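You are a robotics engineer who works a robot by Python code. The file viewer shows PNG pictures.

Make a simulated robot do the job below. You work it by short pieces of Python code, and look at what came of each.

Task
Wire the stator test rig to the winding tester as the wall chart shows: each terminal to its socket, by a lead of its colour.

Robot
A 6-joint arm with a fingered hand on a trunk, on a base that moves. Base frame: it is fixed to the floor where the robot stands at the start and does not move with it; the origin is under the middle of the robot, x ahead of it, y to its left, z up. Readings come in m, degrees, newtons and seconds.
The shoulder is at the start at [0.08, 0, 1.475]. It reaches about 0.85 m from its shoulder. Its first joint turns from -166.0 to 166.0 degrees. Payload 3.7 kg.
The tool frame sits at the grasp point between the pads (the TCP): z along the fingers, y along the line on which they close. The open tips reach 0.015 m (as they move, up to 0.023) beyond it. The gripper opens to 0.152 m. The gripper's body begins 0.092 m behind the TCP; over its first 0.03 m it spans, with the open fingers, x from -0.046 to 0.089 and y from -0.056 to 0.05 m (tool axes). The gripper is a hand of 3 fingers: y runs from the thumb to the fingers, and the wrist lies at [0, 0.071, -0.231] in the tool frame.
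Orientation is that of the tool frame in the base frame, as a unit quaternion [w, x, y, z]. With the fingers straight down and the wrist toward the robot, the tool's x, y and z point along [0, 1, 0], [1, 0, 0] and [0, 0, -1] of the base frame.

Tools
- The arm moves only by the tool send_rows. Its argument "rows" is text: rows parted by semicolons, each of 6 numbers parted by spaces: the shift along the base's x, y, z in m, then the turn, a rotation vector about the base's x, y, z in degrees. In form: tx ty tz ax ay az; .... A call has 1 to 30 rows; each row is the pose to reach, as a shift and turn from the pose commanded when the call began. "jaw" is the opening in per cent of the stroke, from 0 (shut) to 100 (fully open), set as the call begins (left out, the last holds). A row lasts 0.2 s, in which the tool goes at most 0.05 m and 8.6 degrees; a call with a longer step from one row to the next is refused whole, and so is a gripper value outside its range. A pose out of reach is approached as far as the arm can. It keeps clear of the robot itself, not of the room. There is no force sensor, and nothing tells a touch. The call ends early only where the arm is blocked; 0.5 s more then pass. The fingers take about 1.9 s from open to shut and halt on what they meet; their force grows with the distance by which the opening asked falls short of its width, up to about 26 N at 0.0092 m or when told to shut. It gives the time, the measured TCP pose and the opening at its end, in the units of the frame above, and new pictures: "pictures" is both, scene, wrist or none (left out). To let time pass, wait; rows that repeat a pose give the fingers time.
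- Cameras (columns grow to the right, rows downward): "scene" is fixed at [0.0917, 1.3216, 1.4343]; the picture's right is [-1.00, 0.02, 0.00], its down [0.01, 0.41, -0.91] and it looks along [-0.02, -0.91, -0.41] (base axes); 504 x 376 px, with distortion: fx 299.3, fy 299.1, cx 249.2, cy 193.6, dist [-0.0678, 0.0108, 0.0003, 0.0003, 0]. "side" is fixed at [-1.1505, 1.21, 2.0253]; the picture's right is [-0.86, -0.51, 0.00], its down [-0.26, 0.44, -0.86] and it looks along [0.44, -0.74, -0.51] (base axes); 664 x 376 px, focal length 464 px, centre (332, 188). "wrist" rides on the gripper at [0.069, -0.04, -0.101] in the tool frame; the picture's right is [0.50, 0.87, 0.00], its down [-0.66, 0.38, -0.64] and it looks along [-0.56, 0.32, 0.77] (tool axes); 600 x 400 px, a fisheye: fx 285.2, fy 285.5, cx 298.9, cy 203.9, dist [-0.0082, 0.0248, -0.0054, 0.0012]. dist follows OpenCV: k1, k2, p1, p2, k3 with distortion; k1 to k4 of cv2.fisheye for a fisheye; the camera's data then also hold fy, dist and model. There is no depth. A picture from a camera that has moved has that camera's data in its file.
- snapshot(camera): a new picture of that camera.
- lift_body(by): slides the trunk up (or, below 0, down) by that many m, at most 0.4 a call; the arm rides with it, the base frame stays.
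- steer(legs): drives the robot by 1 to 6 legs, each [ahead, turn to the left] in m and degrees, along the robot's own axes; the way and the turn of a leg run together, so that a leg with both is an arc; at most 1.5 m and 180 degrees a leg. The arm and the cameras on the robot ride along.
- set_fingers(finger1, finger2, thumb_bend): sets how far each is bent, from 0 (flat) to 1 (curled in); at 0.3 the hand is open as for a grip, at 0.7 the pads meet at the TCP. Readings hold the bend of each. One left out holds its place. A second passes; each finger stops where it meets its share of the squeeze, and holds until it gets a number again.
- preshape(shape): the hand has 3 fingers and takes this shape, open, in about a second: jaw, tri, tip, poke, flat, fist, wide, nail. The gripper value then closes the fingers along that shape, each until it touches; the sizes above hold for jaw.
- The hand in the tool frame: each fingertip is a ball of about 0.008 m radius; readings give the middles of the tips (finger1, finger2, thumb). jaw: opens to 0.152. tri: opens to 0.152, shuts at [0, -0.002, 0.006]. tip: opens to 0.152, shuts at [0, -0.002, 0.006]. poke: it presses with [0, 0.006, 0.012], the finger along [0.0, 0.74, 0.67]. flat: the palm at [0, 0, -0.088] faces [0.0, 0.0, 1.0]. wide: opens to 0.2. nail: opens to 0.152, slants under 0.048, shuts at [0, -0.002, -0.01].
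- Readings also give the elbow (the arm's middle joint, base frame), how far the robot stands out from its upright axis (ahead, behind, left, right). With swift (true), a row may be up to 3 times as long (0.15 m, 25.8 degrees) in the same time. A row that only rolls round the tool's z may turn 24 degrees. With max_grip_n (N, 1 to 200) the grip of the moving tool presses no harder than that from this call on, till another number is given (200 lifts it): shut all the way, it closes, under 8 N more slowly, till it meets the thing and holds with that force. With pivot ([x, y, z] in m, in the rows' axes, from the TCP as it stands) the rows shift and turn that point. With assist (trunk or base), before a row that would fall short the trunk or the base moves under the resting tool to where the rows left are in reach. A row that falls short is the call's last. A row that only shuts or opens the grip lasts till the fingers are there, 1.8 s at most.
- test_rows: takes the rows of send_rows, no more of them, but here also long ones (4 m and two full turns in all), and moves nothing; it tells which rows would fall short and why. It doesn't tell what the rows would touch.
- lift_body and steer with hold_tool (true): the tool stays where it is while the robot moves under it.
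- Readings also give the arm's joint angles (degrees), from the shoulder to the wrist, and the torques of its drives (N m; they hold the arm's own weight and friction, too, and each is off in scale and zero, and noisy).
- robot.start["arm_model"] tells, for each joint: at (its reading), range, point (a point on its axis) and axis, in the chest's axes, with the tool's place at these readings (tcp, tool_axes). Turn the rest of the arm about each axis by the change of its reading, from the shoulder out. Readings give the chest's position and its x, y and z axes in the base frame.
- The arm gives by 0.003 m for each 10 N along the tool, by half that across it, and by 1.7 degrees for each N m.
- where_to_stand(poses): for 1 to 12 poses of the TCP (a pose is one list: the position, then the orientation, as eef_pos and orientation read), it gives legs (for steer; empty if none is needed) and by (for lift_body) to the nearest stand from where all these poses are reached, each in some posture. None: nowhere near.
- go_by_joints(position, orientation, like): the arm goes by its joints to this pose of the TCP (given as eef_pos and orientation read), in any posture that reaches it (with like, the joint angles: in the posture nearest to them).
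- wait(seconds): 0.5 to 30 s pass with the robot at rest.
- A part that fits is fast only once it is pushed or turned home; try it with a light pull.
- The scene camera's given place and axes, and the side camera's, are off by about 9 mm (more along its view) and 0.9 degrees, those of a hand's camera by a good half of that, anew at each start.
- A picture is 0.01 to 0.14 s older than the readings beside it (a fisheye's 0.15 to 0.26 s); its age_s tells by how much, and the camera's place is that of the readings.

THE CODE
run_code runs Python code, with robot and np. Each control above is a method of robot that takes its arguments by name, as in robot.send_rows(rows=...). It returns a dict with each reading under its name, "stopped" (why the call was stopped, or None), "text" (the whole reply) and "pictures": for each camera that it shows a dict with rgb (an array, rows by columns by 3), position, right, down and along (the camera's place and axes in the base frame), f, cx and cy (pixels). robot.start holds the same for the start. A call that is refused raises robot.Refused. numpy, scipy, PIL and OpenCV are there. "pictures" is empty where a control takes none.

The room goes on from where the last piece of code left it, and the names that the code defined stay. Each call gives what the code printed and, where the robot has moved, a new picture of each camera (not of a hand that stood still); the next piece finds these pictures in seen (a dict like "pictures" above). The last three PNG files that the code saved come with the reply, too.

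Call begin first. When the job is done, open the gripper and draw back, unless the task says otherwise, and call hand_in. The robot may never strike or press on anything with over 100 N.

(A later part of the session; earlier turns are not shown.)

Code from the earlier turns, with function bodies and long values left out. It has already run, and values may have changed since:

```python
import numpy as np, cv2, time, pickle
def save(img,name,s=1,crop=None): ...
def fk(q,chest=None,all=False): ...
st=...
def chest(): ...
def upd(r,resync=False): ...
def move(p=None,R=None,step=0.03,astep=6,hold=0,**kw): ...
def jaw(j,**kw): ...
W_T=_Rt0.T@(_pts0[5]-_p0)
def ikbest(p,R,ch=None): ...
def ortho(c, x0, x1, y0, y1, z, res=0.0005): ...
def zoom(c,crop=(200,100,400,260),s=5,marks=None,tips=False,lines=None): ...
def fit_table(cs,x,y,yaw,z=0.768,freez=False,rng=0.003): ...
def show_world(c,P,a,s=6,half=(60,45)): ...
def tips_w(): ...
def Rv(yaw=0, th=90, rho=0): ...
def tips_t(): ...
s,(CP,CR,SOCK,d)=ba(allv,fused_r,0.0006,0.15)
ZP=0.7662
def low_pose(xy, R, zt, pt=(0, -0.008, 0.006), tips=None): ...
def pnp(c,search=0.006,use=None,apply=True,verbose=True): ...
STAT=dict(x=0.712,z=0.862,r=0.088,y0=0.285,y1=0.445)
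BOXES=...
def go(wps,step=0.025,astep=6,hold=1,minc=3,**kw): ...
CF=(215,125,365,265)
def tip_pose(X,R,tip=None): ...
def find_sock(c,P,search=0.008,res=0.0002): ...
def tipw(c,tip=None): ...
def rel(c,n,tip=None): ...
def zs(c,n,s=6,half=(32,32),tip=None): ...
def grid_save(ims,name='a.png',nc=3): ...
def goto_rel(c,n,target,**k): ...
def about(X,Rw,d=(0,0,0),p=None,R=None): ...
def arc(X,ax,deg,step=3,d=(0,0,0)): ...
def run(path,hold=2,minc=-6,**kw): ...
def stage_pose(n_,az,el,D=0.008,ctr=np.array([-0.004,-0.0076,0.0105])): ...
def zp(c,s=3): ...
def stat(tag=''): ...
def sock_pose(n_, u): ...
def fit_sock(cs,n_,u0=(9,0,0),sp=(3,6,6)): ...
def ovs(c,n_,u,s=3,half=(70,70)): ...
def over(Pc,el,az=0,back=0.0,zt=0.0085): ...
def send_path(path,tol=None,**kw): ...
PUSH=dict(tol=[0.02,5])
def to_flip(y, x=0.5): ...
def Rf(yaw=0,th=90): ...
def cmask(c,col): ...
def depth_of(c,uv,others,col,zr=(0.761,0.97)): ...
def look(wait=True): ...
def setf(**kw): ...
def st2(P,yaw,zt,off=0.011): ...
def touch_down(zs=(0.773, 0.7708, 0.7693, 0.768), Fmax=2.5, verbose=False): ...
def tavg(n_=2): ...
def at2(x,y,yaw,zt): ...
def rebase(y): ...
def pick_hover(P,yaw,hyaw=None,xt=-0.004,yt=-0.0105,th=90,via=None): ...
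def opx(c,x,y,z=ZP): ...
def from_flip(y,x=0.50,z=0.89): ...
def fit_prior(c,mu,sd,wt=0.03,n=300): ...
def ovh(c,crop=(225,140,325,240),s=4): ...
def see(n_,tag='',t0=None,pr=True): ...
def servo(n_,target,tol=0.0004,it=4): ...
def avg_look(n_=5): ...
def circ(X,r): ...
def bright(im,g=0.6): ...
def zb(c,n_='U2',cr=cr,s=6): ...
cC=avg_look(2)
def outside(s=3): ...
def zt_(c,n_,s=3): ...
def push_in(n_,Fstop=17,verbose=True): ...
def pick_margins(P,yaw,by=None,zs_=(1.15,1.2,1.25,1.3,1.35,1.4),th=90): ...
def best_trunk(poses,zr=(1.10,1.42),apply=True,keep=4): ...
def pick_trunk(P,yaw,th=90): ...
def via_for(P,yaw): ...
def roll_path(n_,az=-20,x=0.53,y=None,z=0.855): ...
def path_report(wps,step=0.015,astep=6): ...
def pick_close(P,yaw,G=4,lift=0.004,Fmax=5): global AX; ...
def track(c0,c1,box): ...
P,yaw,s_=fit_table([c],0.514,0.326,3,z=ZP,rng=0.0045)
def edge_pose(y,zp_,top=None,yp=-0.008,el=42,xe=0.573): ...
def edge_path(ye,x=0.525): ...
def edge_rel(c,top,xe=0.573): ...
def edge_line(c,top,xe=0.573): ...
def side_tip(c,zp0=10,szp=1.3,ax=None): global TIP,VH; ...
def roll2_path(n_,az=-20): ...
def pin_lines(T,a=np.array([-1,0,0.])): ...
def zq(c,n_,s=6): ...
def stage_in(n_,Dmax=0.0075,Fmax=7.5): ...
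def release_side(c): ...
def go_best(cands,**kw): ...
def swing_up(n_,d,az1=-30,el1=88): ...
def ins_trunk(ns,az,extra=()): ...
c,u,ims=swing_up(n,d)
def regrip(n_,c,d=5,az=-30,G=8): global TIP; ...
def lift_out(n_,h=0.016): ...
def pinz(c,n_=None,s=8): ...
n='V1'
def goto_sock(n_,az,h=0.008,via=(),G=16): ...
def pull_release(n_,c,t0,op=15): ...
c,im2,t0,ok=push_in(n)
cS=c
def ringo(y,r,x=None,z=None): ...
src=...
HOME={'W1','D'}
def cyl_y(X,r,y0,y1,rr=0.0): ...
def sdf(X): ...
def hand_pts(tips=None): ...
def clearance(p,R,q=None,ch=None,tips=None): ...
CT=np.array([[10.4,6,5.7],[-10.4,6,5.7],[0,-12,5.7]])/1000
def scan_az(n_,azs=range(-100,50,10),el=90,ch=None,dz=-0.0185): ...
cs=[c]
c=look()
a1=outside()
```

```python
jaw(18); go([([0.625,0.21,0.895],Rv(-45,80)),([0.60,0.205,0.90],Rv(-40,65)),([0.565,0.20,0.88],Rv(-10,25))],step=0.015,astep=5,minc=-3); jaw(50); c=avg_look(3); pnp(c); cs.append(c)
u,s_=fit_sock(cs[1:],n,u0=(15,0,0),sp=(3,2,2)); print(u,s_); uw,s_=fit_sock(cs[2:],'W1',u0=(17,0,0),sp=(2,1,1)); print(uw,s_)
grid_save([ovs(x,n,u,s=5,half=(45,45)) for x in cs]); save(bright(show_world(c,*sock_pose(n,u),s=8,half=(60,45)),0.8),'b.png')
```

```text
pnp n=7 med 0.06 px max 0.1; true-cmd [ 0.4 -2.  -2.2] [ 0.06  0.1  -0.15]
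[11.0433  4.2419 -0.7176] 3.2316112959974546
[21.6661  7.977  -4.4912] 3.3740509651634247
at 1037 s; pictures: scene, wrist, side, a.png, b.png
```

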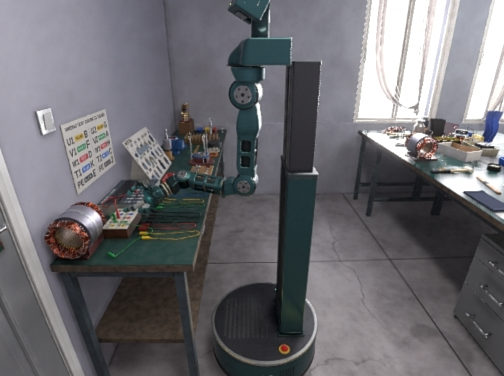

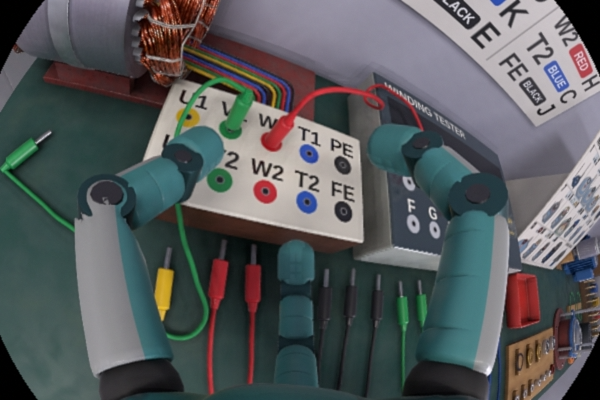

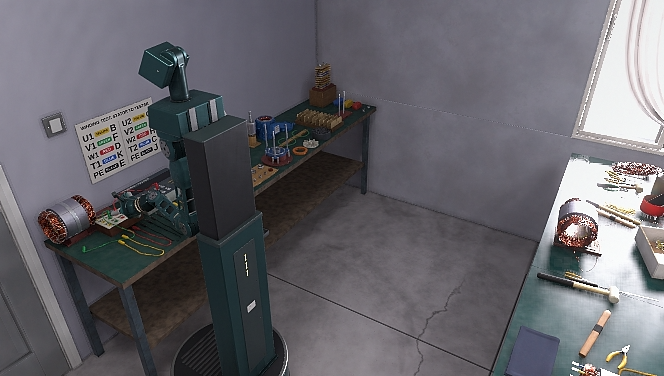

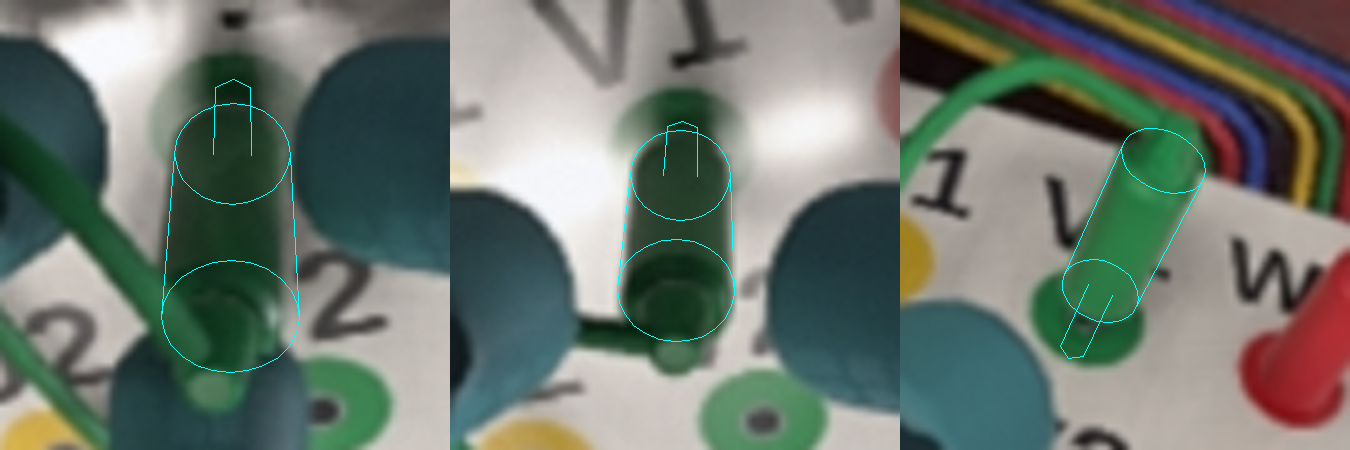

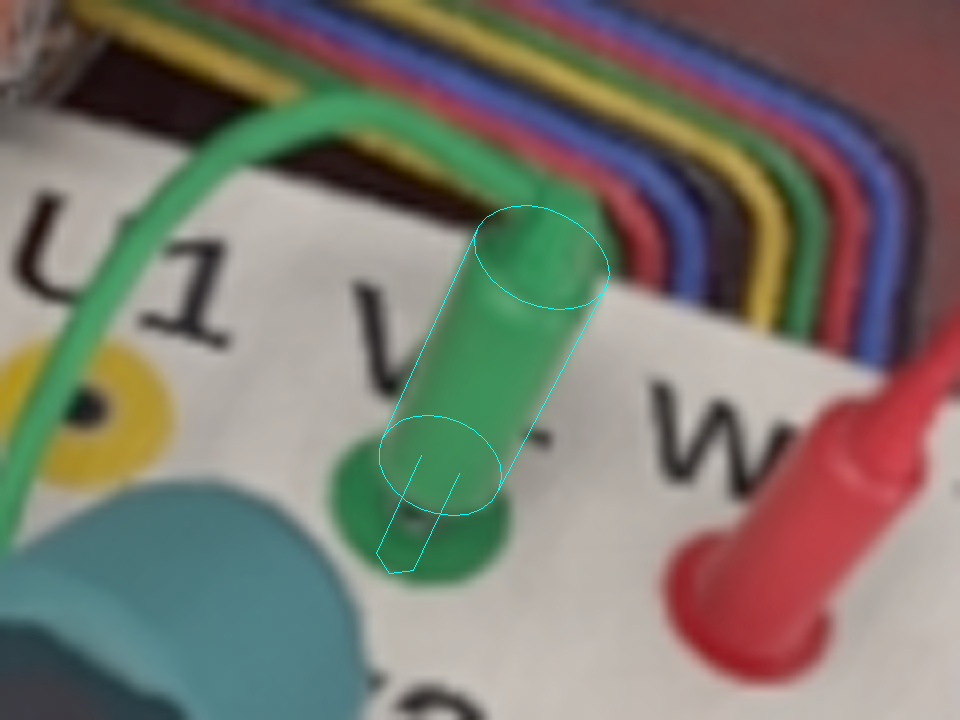

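```python
jaw(18); R=Rv(-45,90)
def at_tips(n_,h,R): return SOCK[n_]+[0,0,h]-R@np.array([0,0,0.006])
print([clearance(at_tips(n,h,R),R,tips=CT) for h in (0.039,0.033)])
go([([0.60,0.21,0.905],Rv(-30,55)),(at_tips(n,0.065,R),R)],step=0.015,astep=5,minc=-3); c=look(); pnp(c); dev=c['fp']-c['cp']
jaw(13); move(at_tips(n,0.0395,R)-dev,step=0.006,hold=1); c=look(); pnp(c); ims=[zp(c)]
e=at_tips(n,0.0395,R)-c['fp']; print(e); move(st.p+e,hold=1)
jaw(0,max_grip_n=12); upd(robot.wait(seconds=0.5)); c=look(); pnp(c); print(tips_t()); ims.append(zp(c)); t0=tavg(2)[0]
TIP=c['fR'].T@(SOCK[n]-[0,0,0.0125]-c['fp'])
for k in range(9):
    move(st.p+[0,0,-0.0025],step=0.002,hold=1,**PUSH); c,F=see(n,'push',t0)
    if F[2]>19: break
print(tips_t()); ims.append(zp(c)); grid_save(ims)
```

```text
[(-0.9, 'kn2', 'stator'), (-0.9, 'kn2', 'stator')]
pnp n=9 med 0.07 px max 0.1; true-cmd [ 0.2 -1.4 -2.7] [ 0.22  0.05 -0.31]
pnp n=5 med 0.03 px max 0.1; true-cmd [ 0.5 -0.6 -1.5] [ 0.25  0.02 -0.33]
[-0.0003 -0.0008 -0.0012]
pnp n=5 med 0.03 px max 0.1; true-cmd [ 0.8 -1.1 -0.8] [ 0.31 -0.05 -0.33]
[[8.0, 4.8, 5.6], [-9.5, 7.2, 5.8], [-0.3, -9.7, 7.1]]
push [  0.6   0.  -13.3] dev [ 1.3 -1.1  0.9] F [-0.3  0.3  4. ] 
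push [  0.7  -0.2 -14.4] dev [ 1.1 -1.3  2.3] F [-0.3  0.6  6.2] 
push [  1.5   0.  -15.3] dev [ 1.9 -1.   3.9] F [-1.5 -0.   7.6] 
push [  1.2   0.2 -18.3] dev [ 1.7 -0.9  3.4] F [-1.1 -0.   6.9] 
push [  1.1   0.1 -19.7] dev [ 1.5 -0.9  4.5] F [-0.7  0.3  7.2] 
push [  1.4   0.4 -19.9] dev [ 1.7 -0.7  6.8] F [-1.5  1.3 13.1] 
push [  1.7   0.4 -20.3] dev [ 2.  -0.7  8.9] F [-2.2  1.2 15.8] 
push [  2.3   0.5 -20.5] dev [ 2.4 -0.7 11.2] F [-2.8  1.7 17.7] 
push [  3.    0.7 -20.6] dev [ 2.9 -0.6 13.6] F [-4.3  0.9 23.3] 
[[8.3, 4.8, 5.3], [-9.8, 5.5, 6.3], [-0.5, -9.5, 5.9]]
at 1060 s; pictures: scene, wrist, side, a.png
```

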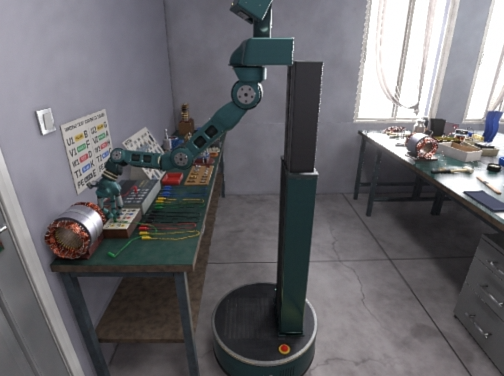

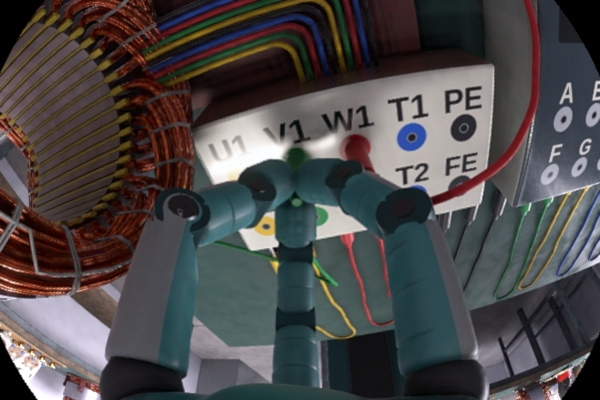

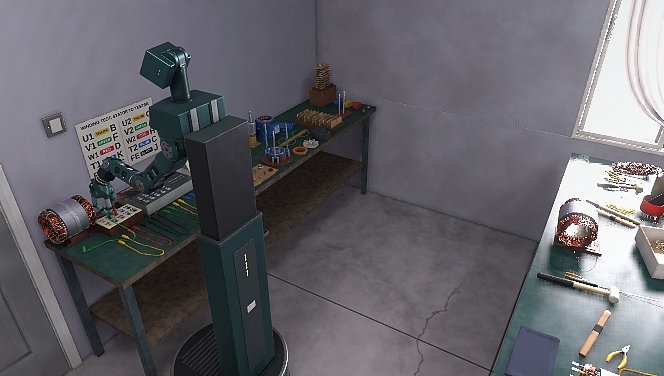

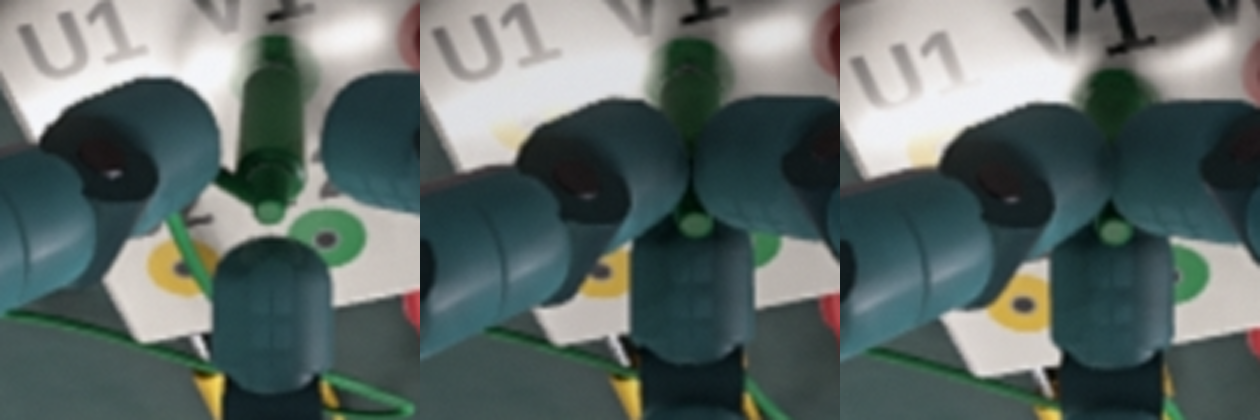

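```python
move(st.p+[0,0,0.015],step=0.005,hold=1,**PUSH); jaw(13); move(st.p+[0,0,0.028],step=0.008); HOME.add('V1')
go([([0.625,0.21,0.895],Rv(-45,80)),([0.60,0.205,0.90],Rv(-40,65)),([0.565,0.22,0.885],Rv(-5,25))],step=0.015,astep=5,minc=-3); jaw(60); c=avg_look(2); pnp(c)
save(bright(show_world(c,*sock_pose(n,(17.7,0,0)),s=6,half=(60,45)),0.8),'a.png')
go([([0.53,0.33,0.90],Rv(10,50))],step=0.03,astep=7); c=look(); pnp(c); cG=c
save(ortho(c,0.42,0.66,0.20,0.46,ZP,0.0004),'b.png')
```

```text
pnp n=10 med 0.07 px max 0.1; true-cmd [-0.5 -2.2 -2.3] [ 0.11 -0.26 -0.11]
pnp n=5 med 0.04 px max 0.1; true-cmd [ 0.6 -1.9 -2.9] [ 0.17  0.13 -0.02]
at 1071 s; pictures: scene, wrist, side, a.png, b.png
```

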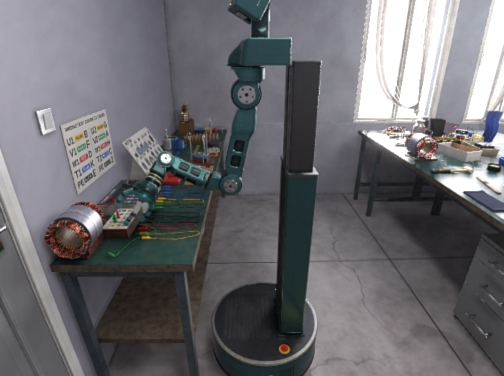

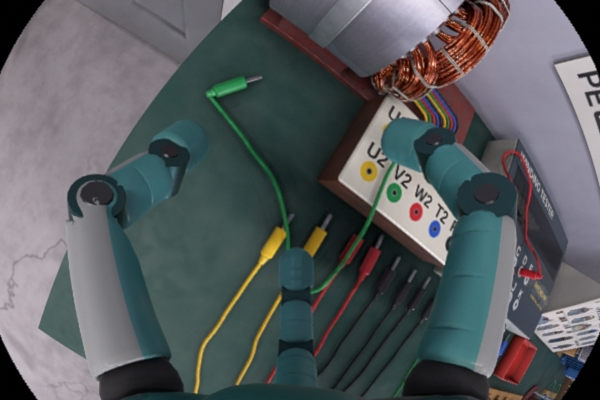

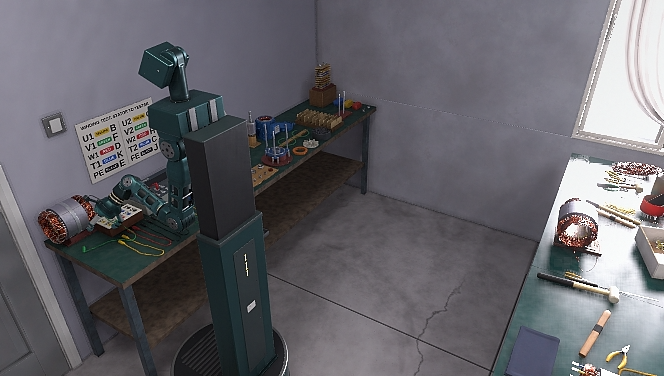

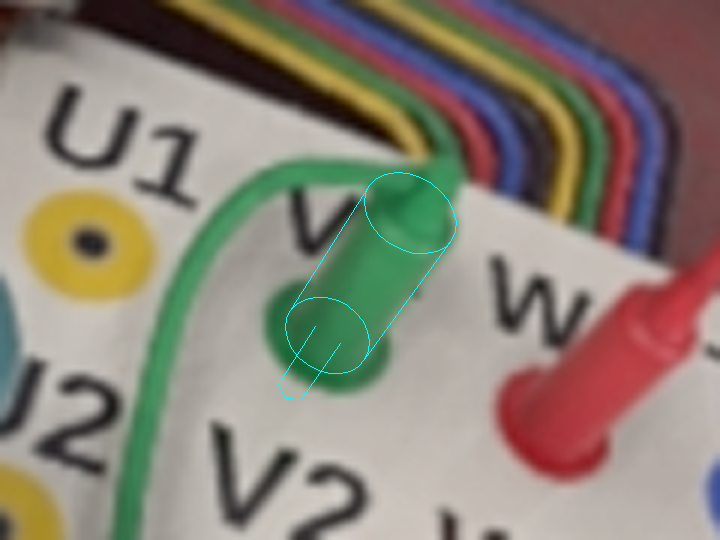

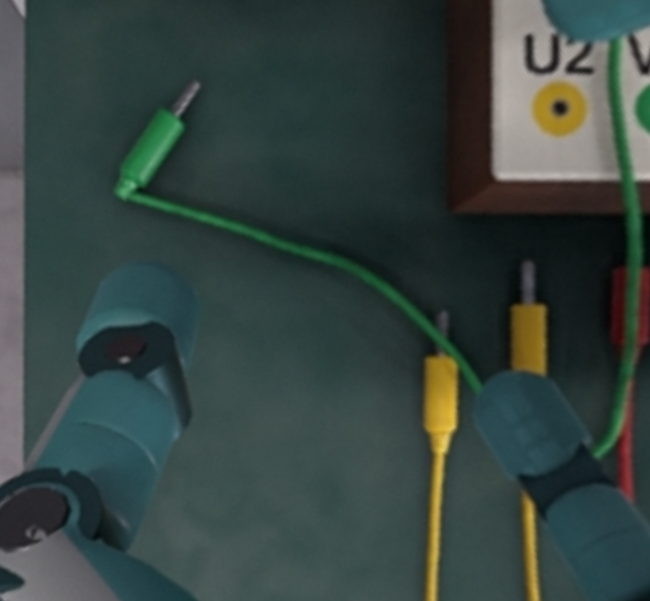

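```python
src='''
def resync(c):
    # correct my record of the commanded pose from a picture with good socket fixes (no contact!)
    d=c['fp']-c['cp']; Rw=c['fR']@c['cR'].T
    st.p=st.p+d; st.R=Rw@st.R; c['cp'],c['cR']=c['fp'].copy(),c['fR'].copy()
def trace(c,uvs,others,col):
    out=[]
    for uv in uvs:
        r_=depth_of(c,uv,others,col); print(uv,r_[:2]); out.append(r_[0][0] if r_ else None)
    return out
'''
open('/workdir/runs/start0/h50.py','w').write(src); exec(src)
resync(cG)
go([([0.50,0.30,0.86],Rv(20,30))],step=0.03,astep=7); c=look(); pnp(c); cH=c
go([([0.53,0.37,0.88],Rv(-15,65))],step=0.03,astep=7); c=look(); pnp(c); cI=c
trace(cG,[(216,105),(228,121),(243,141),(257,159),(270,177),(280,200),(286,225)],[cH,cI],'green')
P,yaw,s_=fit_table([cG,cH],0.601,0.399,-33,z=ZP); print(P,yaw,s_); save(np.hstack([cH['rgb'],cI['rgb']]),'a.png')
```

```text
pnp n=9 med 0.08 px max 0.1; true-cmd [-0.   0.2  0.2] [ 0.26 -0.32 -0.04]
pnp n=13 med 0.03 px max 0.1; true-cmd [0.5 1.  0.6] [-0.06 -0.1  -0.2 ]
(216, 105) [([0.5787, 0.3988, 0.766], 0.18)]
(228, 121) [([0.5727, 0.381, 0.7659], 0.13)]
(243, 141) [([0.565, 0.3591, 0.7674], 0.12)]
(257, 159) [([0.5584, 0.3395, 0.769], 0.17)]
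(270, 177) [([0.5509, 0.3213, 0.7739], 0.17)]
(280, 200) [([0.5385, 0.3026, 0.7754], 0.2)]
(286, 225) [([0.5227, 0.2838, 0.7704], 0.18), ([0.5229, 0.2821, 0.7652], 0.18)]
[0.6006 0.3996 0.7662] -34.62603986027548 6.138497735539742
at 1075 s; pictures: scene, wrist, side, a.png
```

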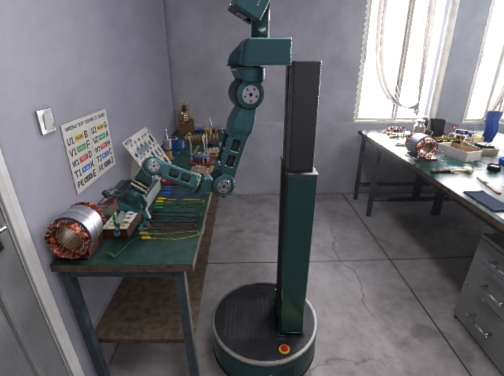

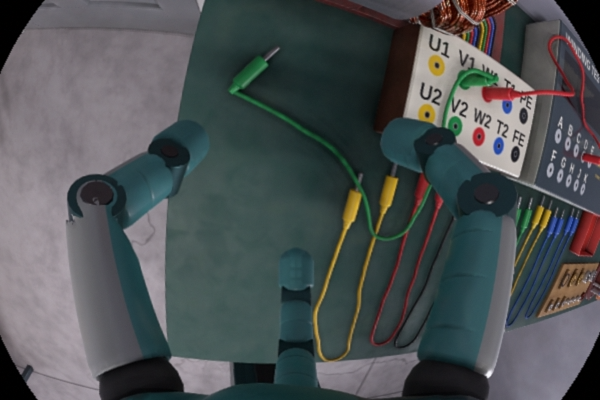

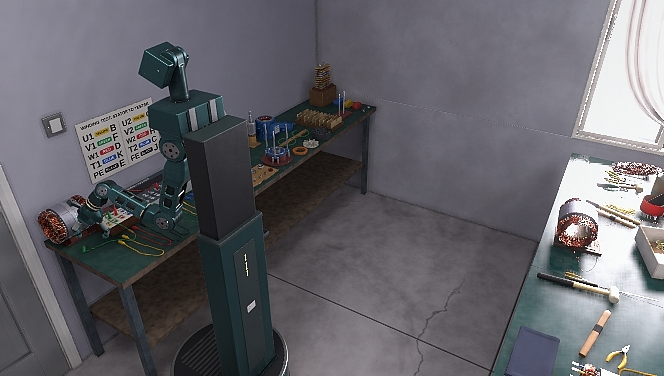

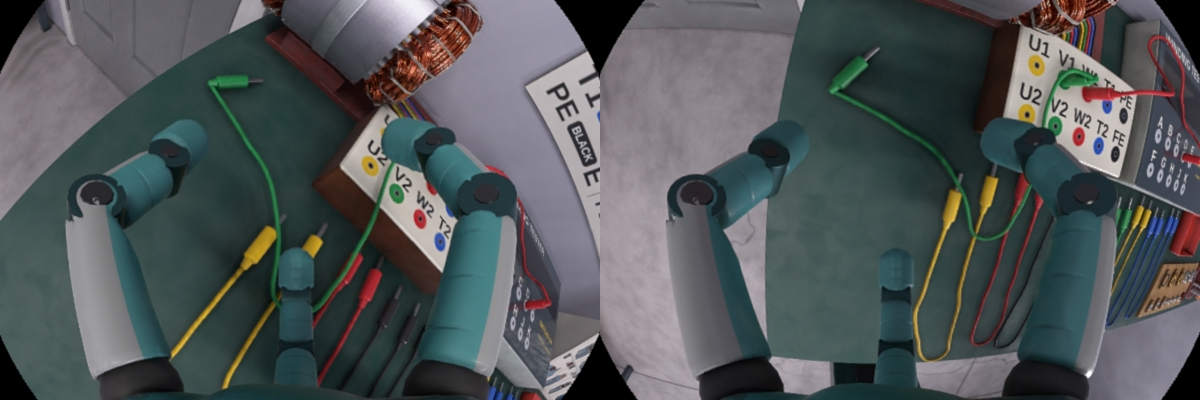

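```python
def cable_pose(X,az,el=80): 
    R=Rv(az,el); return np.array(X)-R@np.array([0,0,0.0075]),R
jaw(22); Xc=np.array([0.5545,0.331,0.772]); p,R=cable_pose(Xc,8); print(clearance(p,R),ikbest(p,R)[1])
go([(p+[0,0,0.03],R)],step=0.02,astep=6); go([(p,R)],step=0.008,minc=0); c=look(); ims=[zoom(c,CF,3)]; print(tips_w())
jaw(0,max_grip_n=8); upd(robot.wait(seconds=0.5)); print(tips_t()); c=look(); ims.append(zoom(c,CF,3))
move(st.p+[-0.01,0,0.015],step=0.005,hold=1); c=look(); ims.append(zoom(c,CF,3)); grid_save(ims)
```

```text
(9.5, 'dist1', 'table') 28.284761059380827
[[0.5764 0.3206 0.7773]
 [0.5345 0.3162 0.7694]
 [0.55   0.3565 0.7739]]
[[6.1, 4.1, 7.4], [-6.6, 3.7, 7.8], [0.5, -2.8, 7.3]]
at 1085 s; pictures: scene, wrist, side, a.png
```

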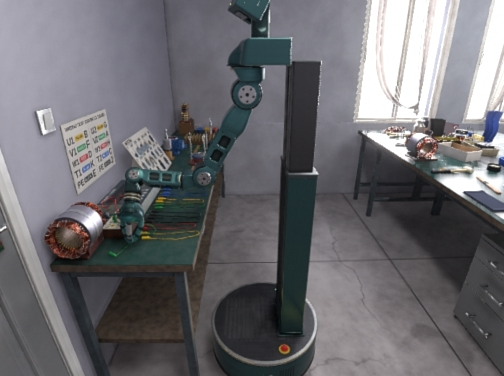

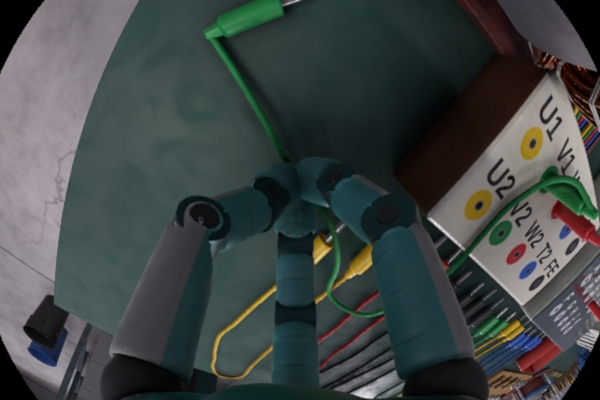

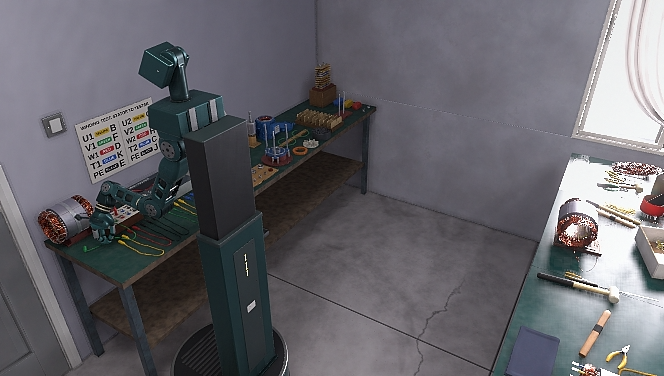

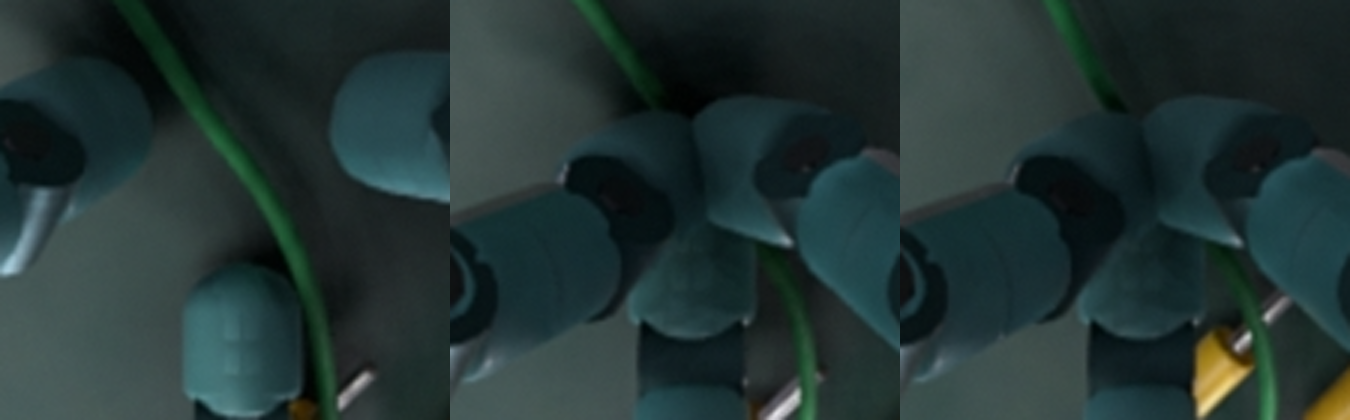

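```python
jaw(17); Xc=np.array([0.5465,0.3145,0.7685]); p,R=cable_pose(Xc,-3,88); print(clearance(p,R),ikbest(p,R)[1])
go([(p+[0,0,0.014],R)],step=0.01,astep=4,minc=0); go([(p,R)],step=0.005,minc=-1); c=look(); ims=[zoom(c,CF,3)]; print(tips_w())
jaw(0,max_grip_n=8); upd(robot.wait(seconds=0.5)); print(tips_t()); c=look(); ims.append(zoom(c,CF,3))
move(st.p+[-0.01,0,0.018],step=0.005,hold=1); c=look(); ims.append(zoom(c,CF,3)); grid_save(ims)
```

```text
(-0.1, 'mid0', 'box') 29.428818500778647
[[0.5614 0.3052 0.7733]
 [0.5254 0.3055 0.7715]
 [0.5465 0.3367 0.7728]]
[[5.9, 3.1, 6.6], [-18.8, 10.8, 6.3], [-0.3, -16.2, 6.5]]
at 1093 s; pictures: scene, wrist, side, a.png
```

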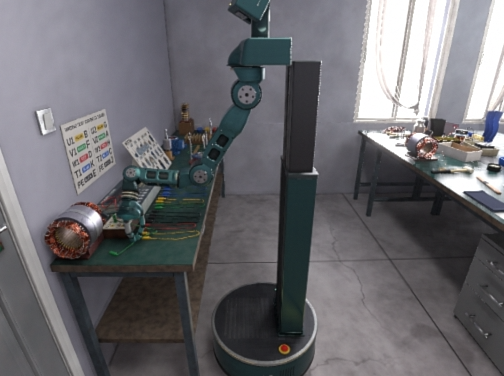

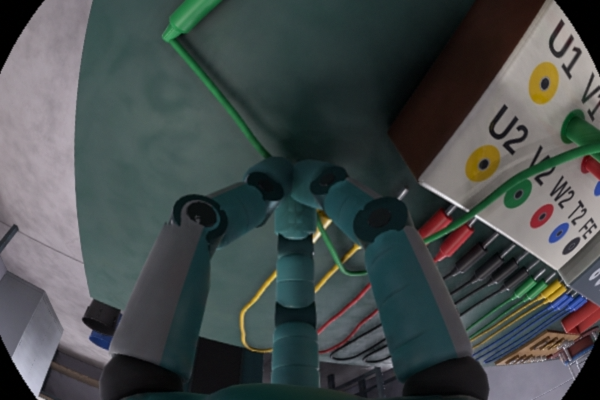

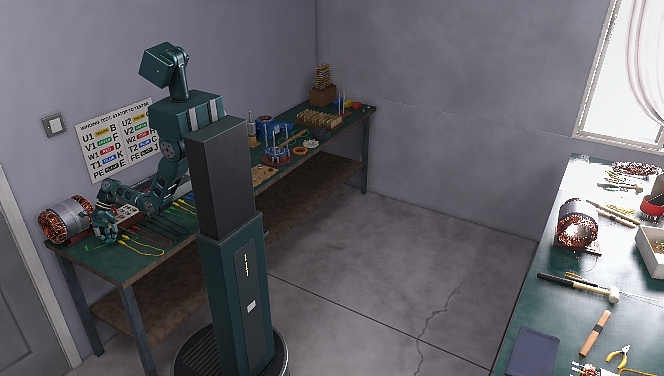

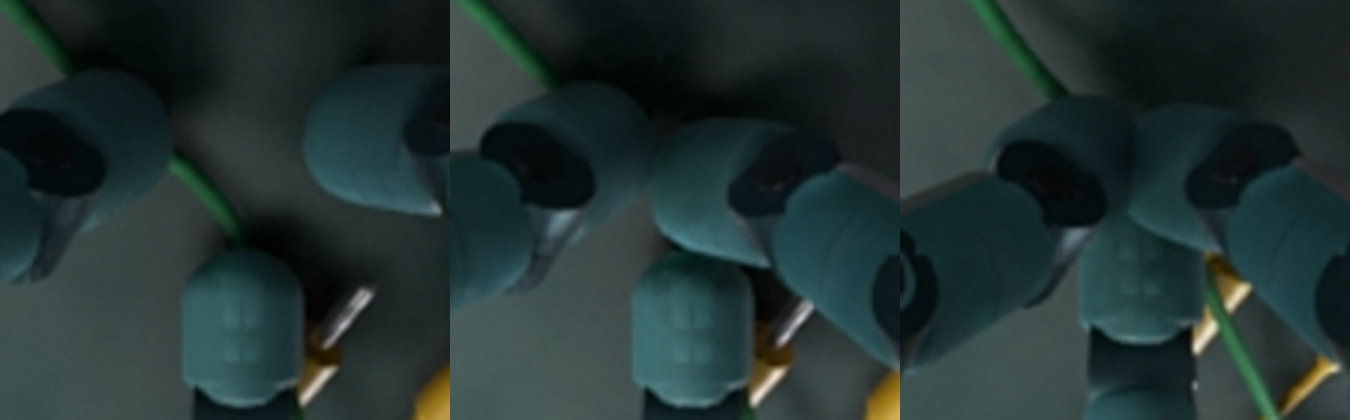

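```python
move(st.p+[0,0,0.03],step=0.015,hold=1); c=look(); pnp(c)
P,yaw,s_=fit_table([c],P[0],P[1],yaw,z=ZP); print(P,yaw,s_); save(ortho(c,0.50,0.66,0.28,0.46,ZP,0.0003),'a.png')
T_=np.array(st.r['fingertips']); print(tips_t())
for el in (55,62,70,78):
    o=[]
    for az in (-60,-40,-20,0,20,40):
        R=Rv(az,el); p=low_pose([0.592,0.368],R,0.7697,pt=(0,0,0.006)); q,m=ikbest(p,R); P_,r_,nm_=hand_pts(); D_=sdf(p+P_@R.T)-r_[:,None]
        o.append((az,round(m),round(D_[:,7].min()*1000),round(D_[:,2].min()*1000)))
    print(el,o)
```

```text
pnp n=7 med 0.02 px max 0.1; true-cmd [0.3 0.7 1. ] [0.21 0.05 0.08]
[0.5911 0.4022 0.7662] -24.125095171994843 1.0706812313850755
[[4.9, 2.9, 6.8], [-6.9, 4.2, 7.8], [-0.5, -8.4, 6.7]]
55 [(-60, -1, 4, 7), (-40, 21, 13, 7), (-20, 63, 24, 7), (0, 59, 34, 7), (20, 41, 27, 7), (40, 26, 21, 7)]
62 [(-60, -8, -3, 8), (-40, 27, 1, 8), (-20, 62, 10, 8), (0, 52, 21, 8), (20, 37, 20, 8), (40, 25, 16, 8)]
70 [(-60, -1, -13, 9), (-40, 32, -13, 9), (-20, 58, -7, 9), (0, 46, 3, 9), (20, 33, 13, 9), (40, 24, 10, 9)]
78 [(-60, 5, -24, 10), (-40, 35, -28, 10), (-20, 53, -25, 10), (0, 42, -15, 10), (20, 32, 0, 10), (40, -99, 5, 10)]
at 1096 s; pictures: scene, wrist, side, a.png
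```

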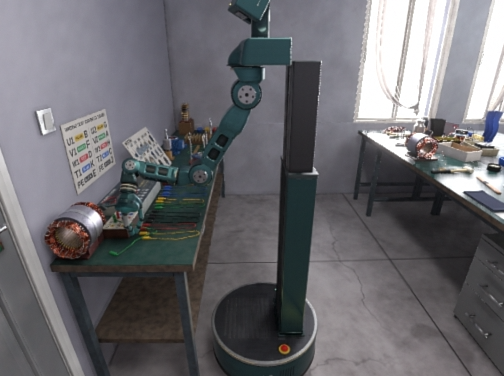

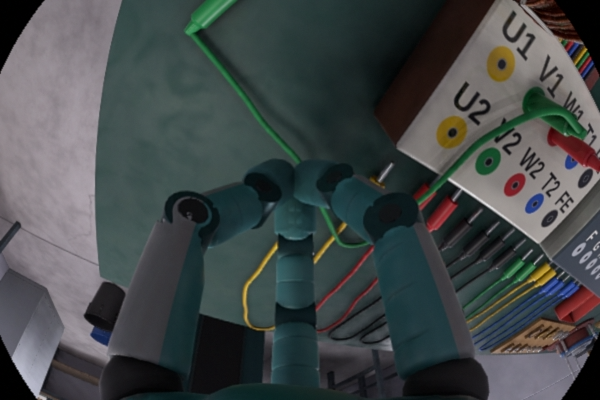

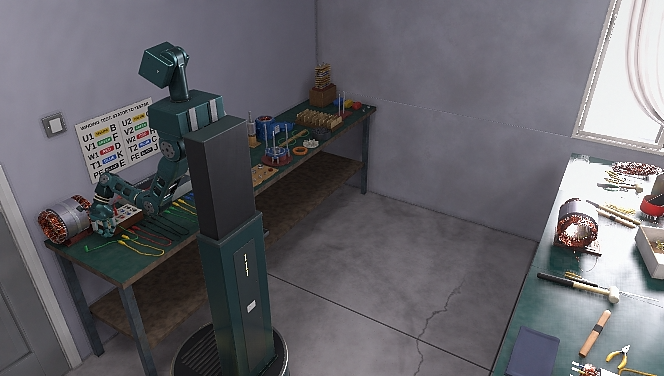

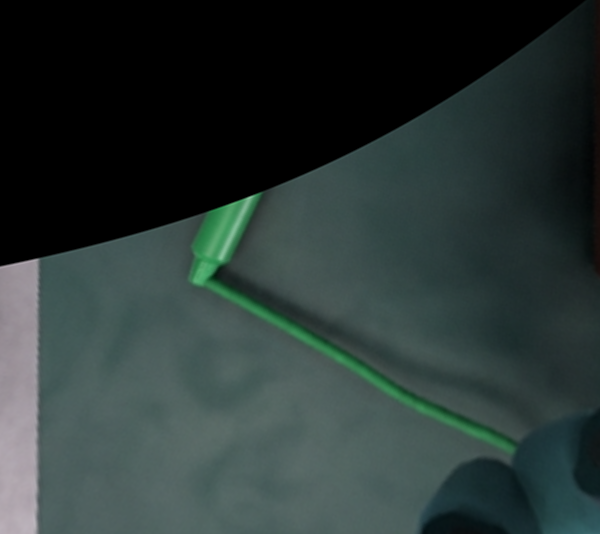

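```python
print(st.p)
go([([0.49,0.295,0.805],Rv(-20,85))],step=0.008,astep=3); c=look(); ims=[c['rgb']]
go([([0.43,0.285,0.80],Rv(-38,85))],step=0.008,astep=3); c=look(); ims.append(c['rgb']); print(tips_t())
save(np.hstack(ims),'a.png'); save(outside(),'b.png')
```

```text
[0.5362 0.3145 0.824 ]
[[5.8, 3.5, 7.0], [-6.9, 4.2, 7.8], [-0.1, -7.1, 7.2]]
at 1103 s; pictures: scene, wrist, side, a.png, b.png
```

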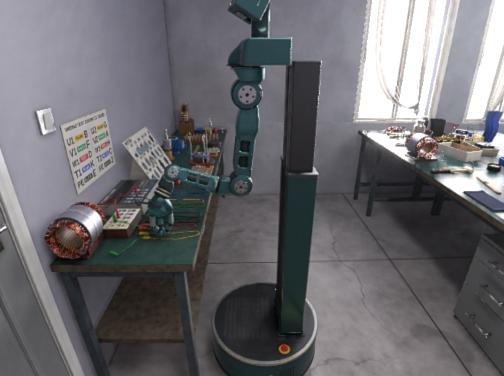

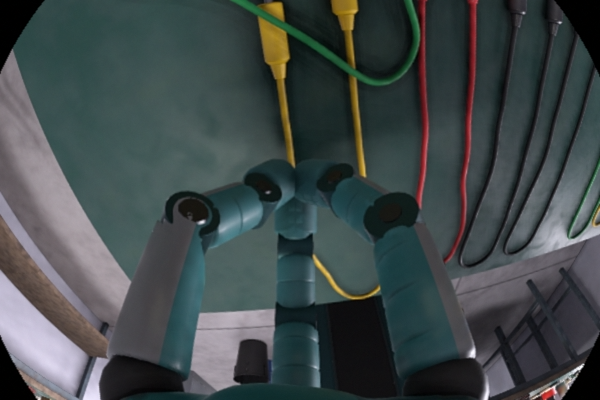

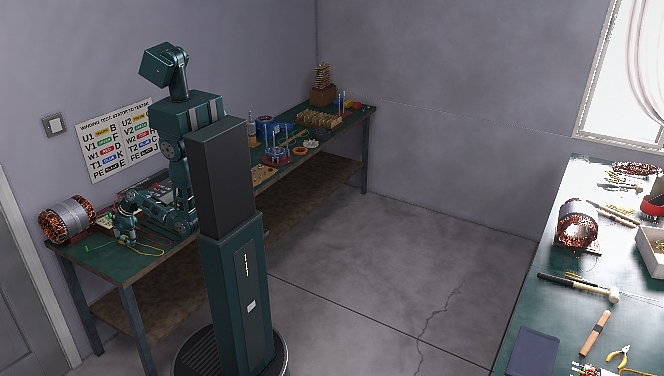

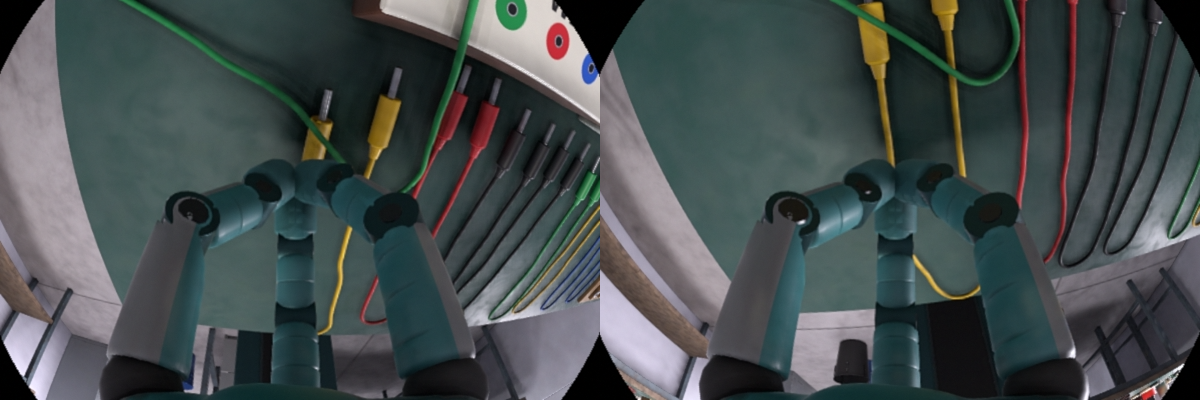

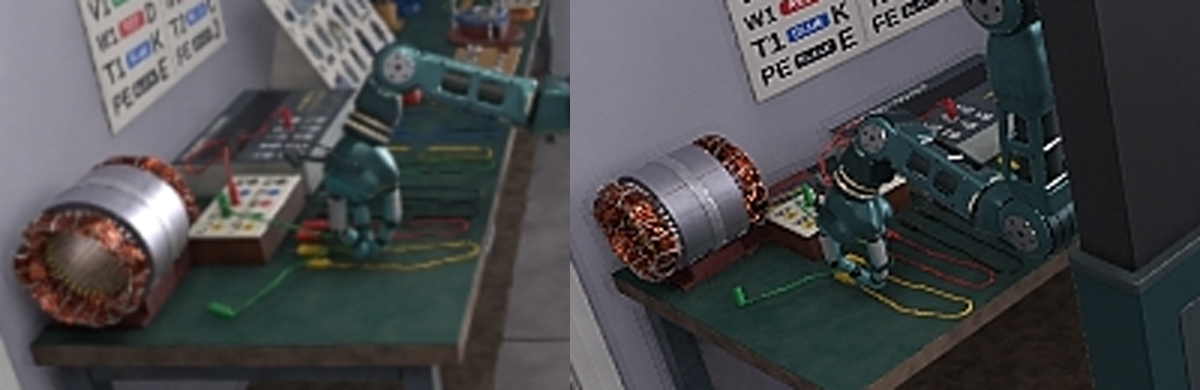

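```python
go([([0.47,0.30,0.84],Rv(-15,70)),([0.55,0.345,0.83],Rv(15,62))],step=0.03,astep=7); c=look(); pnp(c); cG=c
save(ortho(c,0.48,0.66,0.26,0.46,ZP,0.0003),'a.png')
```

```text
pnp n=13 med 0.06 px max 0.1; true-cmd [-0.1 -0.1  0.3] [ 0.15 -0.06 -0.01]
at 1108 s; pictures: scene, wrist, side, a.png
```

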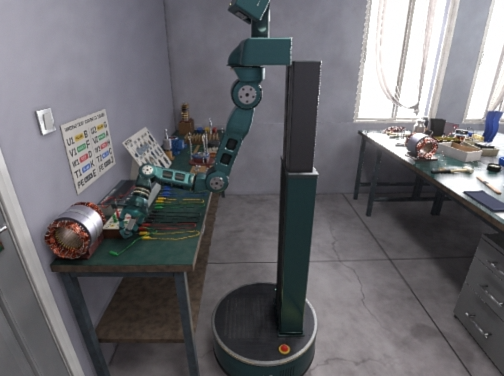

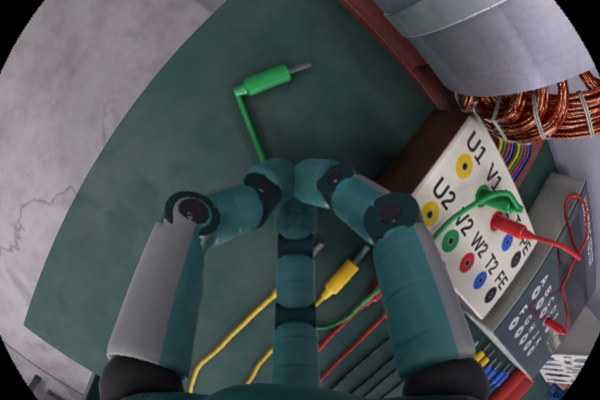

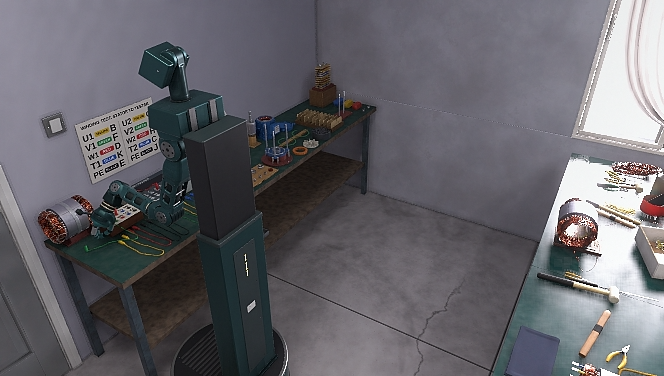

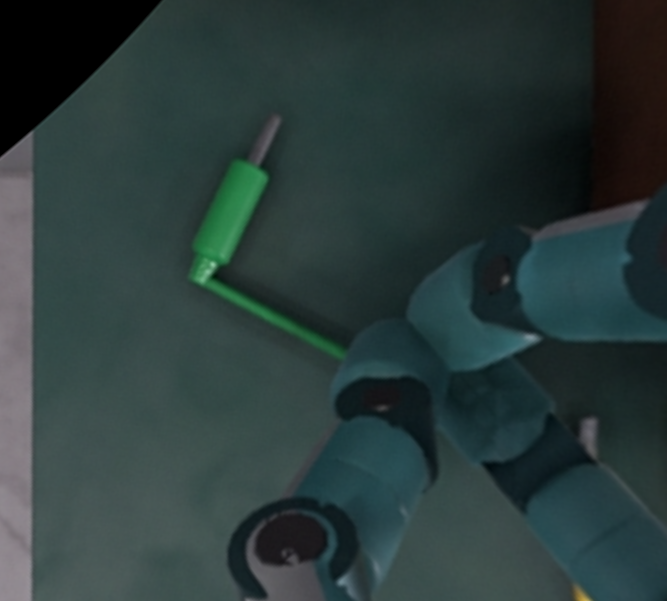

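```python
R=Rv(15,74); p=low_pose([0.581,0.360],R,0.7692,pt=(0,0,0.006)); print(clearance(p,R),ikbest(p,R)[1])
go([(p+[0,0,0.025],R)],step=0.015,astep=5,minc=1); go([(p,R)],step=0.006,minc=-1); c=look(); ims=[c['rgb']]; print(tips_w())
R2_=Rv(0,84); p2=low_pose([0.53,0.352],R2_,0.7692,pt=(0,0,0.006))
go([(p2,R2_)],step=0.006,astep=3,minc=-1); c=look(); ims.append(c['rgb']); print(tips_w())
save(np.hstack(ims),'a.png'); save(outside(),'b.png')
```

```text
(9.4, 'dist1', 'table') 32.688654049634934
[[0.5862 0.3583 0.7743]
 [0.5748 0.3545 0.77  ]
 [0.578  0.3671 0.7725]]
[[0.534  0.35   0.7713]
 [0.5216 0.3486 0.7701]
 [0.5287 0.3594 0.7702]]
at 1116 s; pictures: scene, wrist, side, a.png, b.png
```

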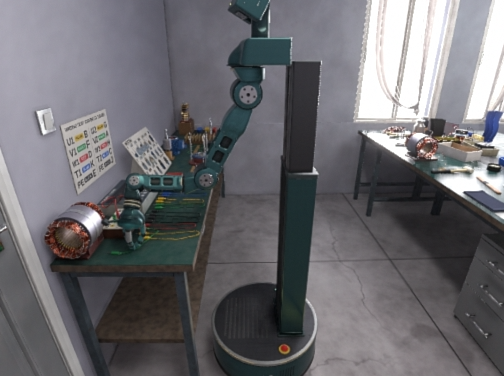

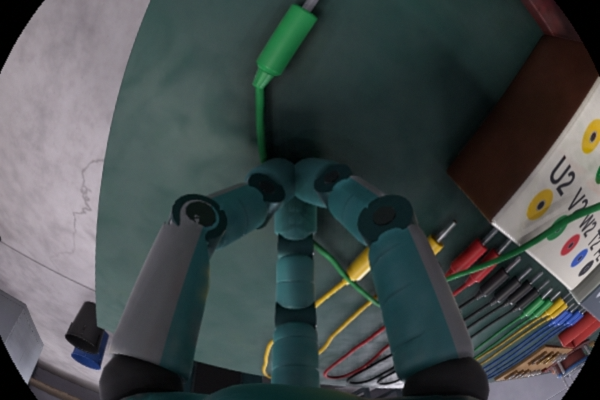

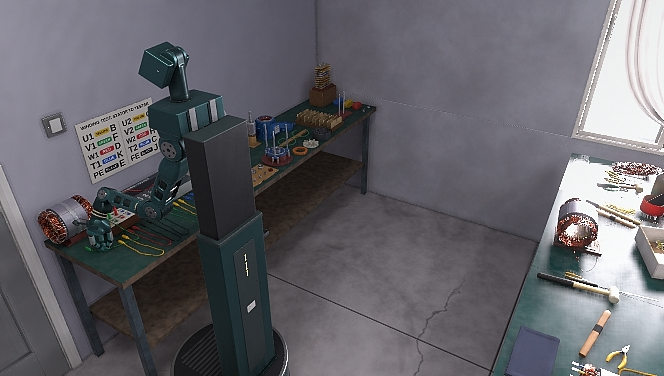

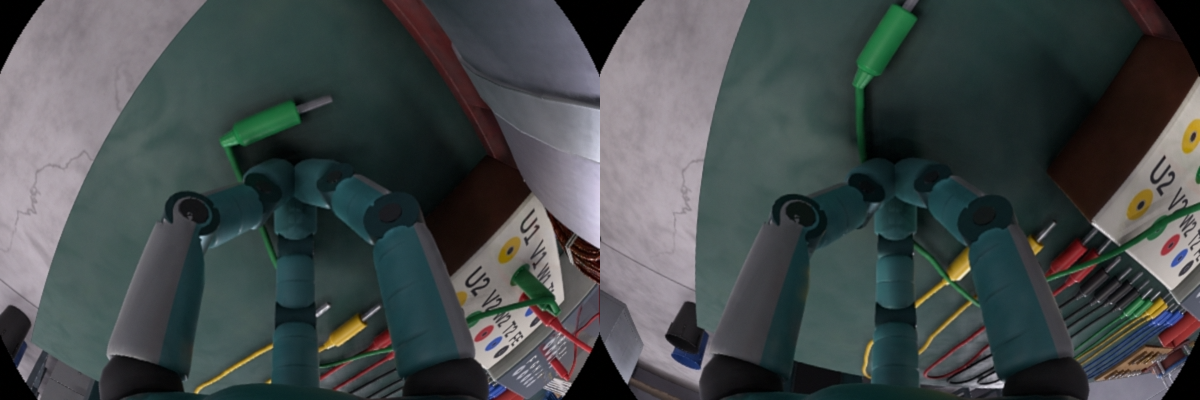

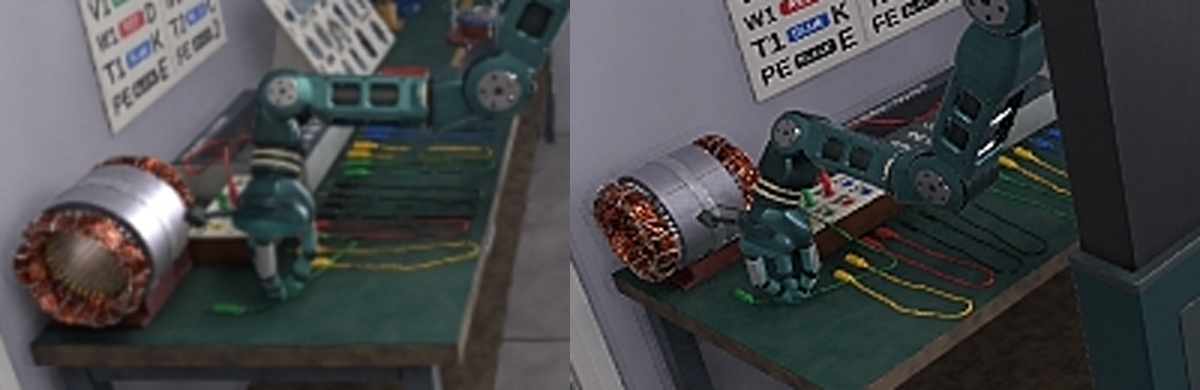

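```python
R2_=Rv(-10,88); ims=[]
for xy in ([0.48,0.345],[0.435,0.335]):
    p2=low_pose(xy,R2_,0.7692,pt=(0,0,0.006)); go([(p2,R2_)],step=0.007,astep=3,minc=-1); c=look(); ims.append(c['rgb'])
save(np.hstack(ims),'a.png'); save(outside(),'b.png')
```

```text
at 1123 s; pictures: scene, wrist, side, a.png, b.png
```

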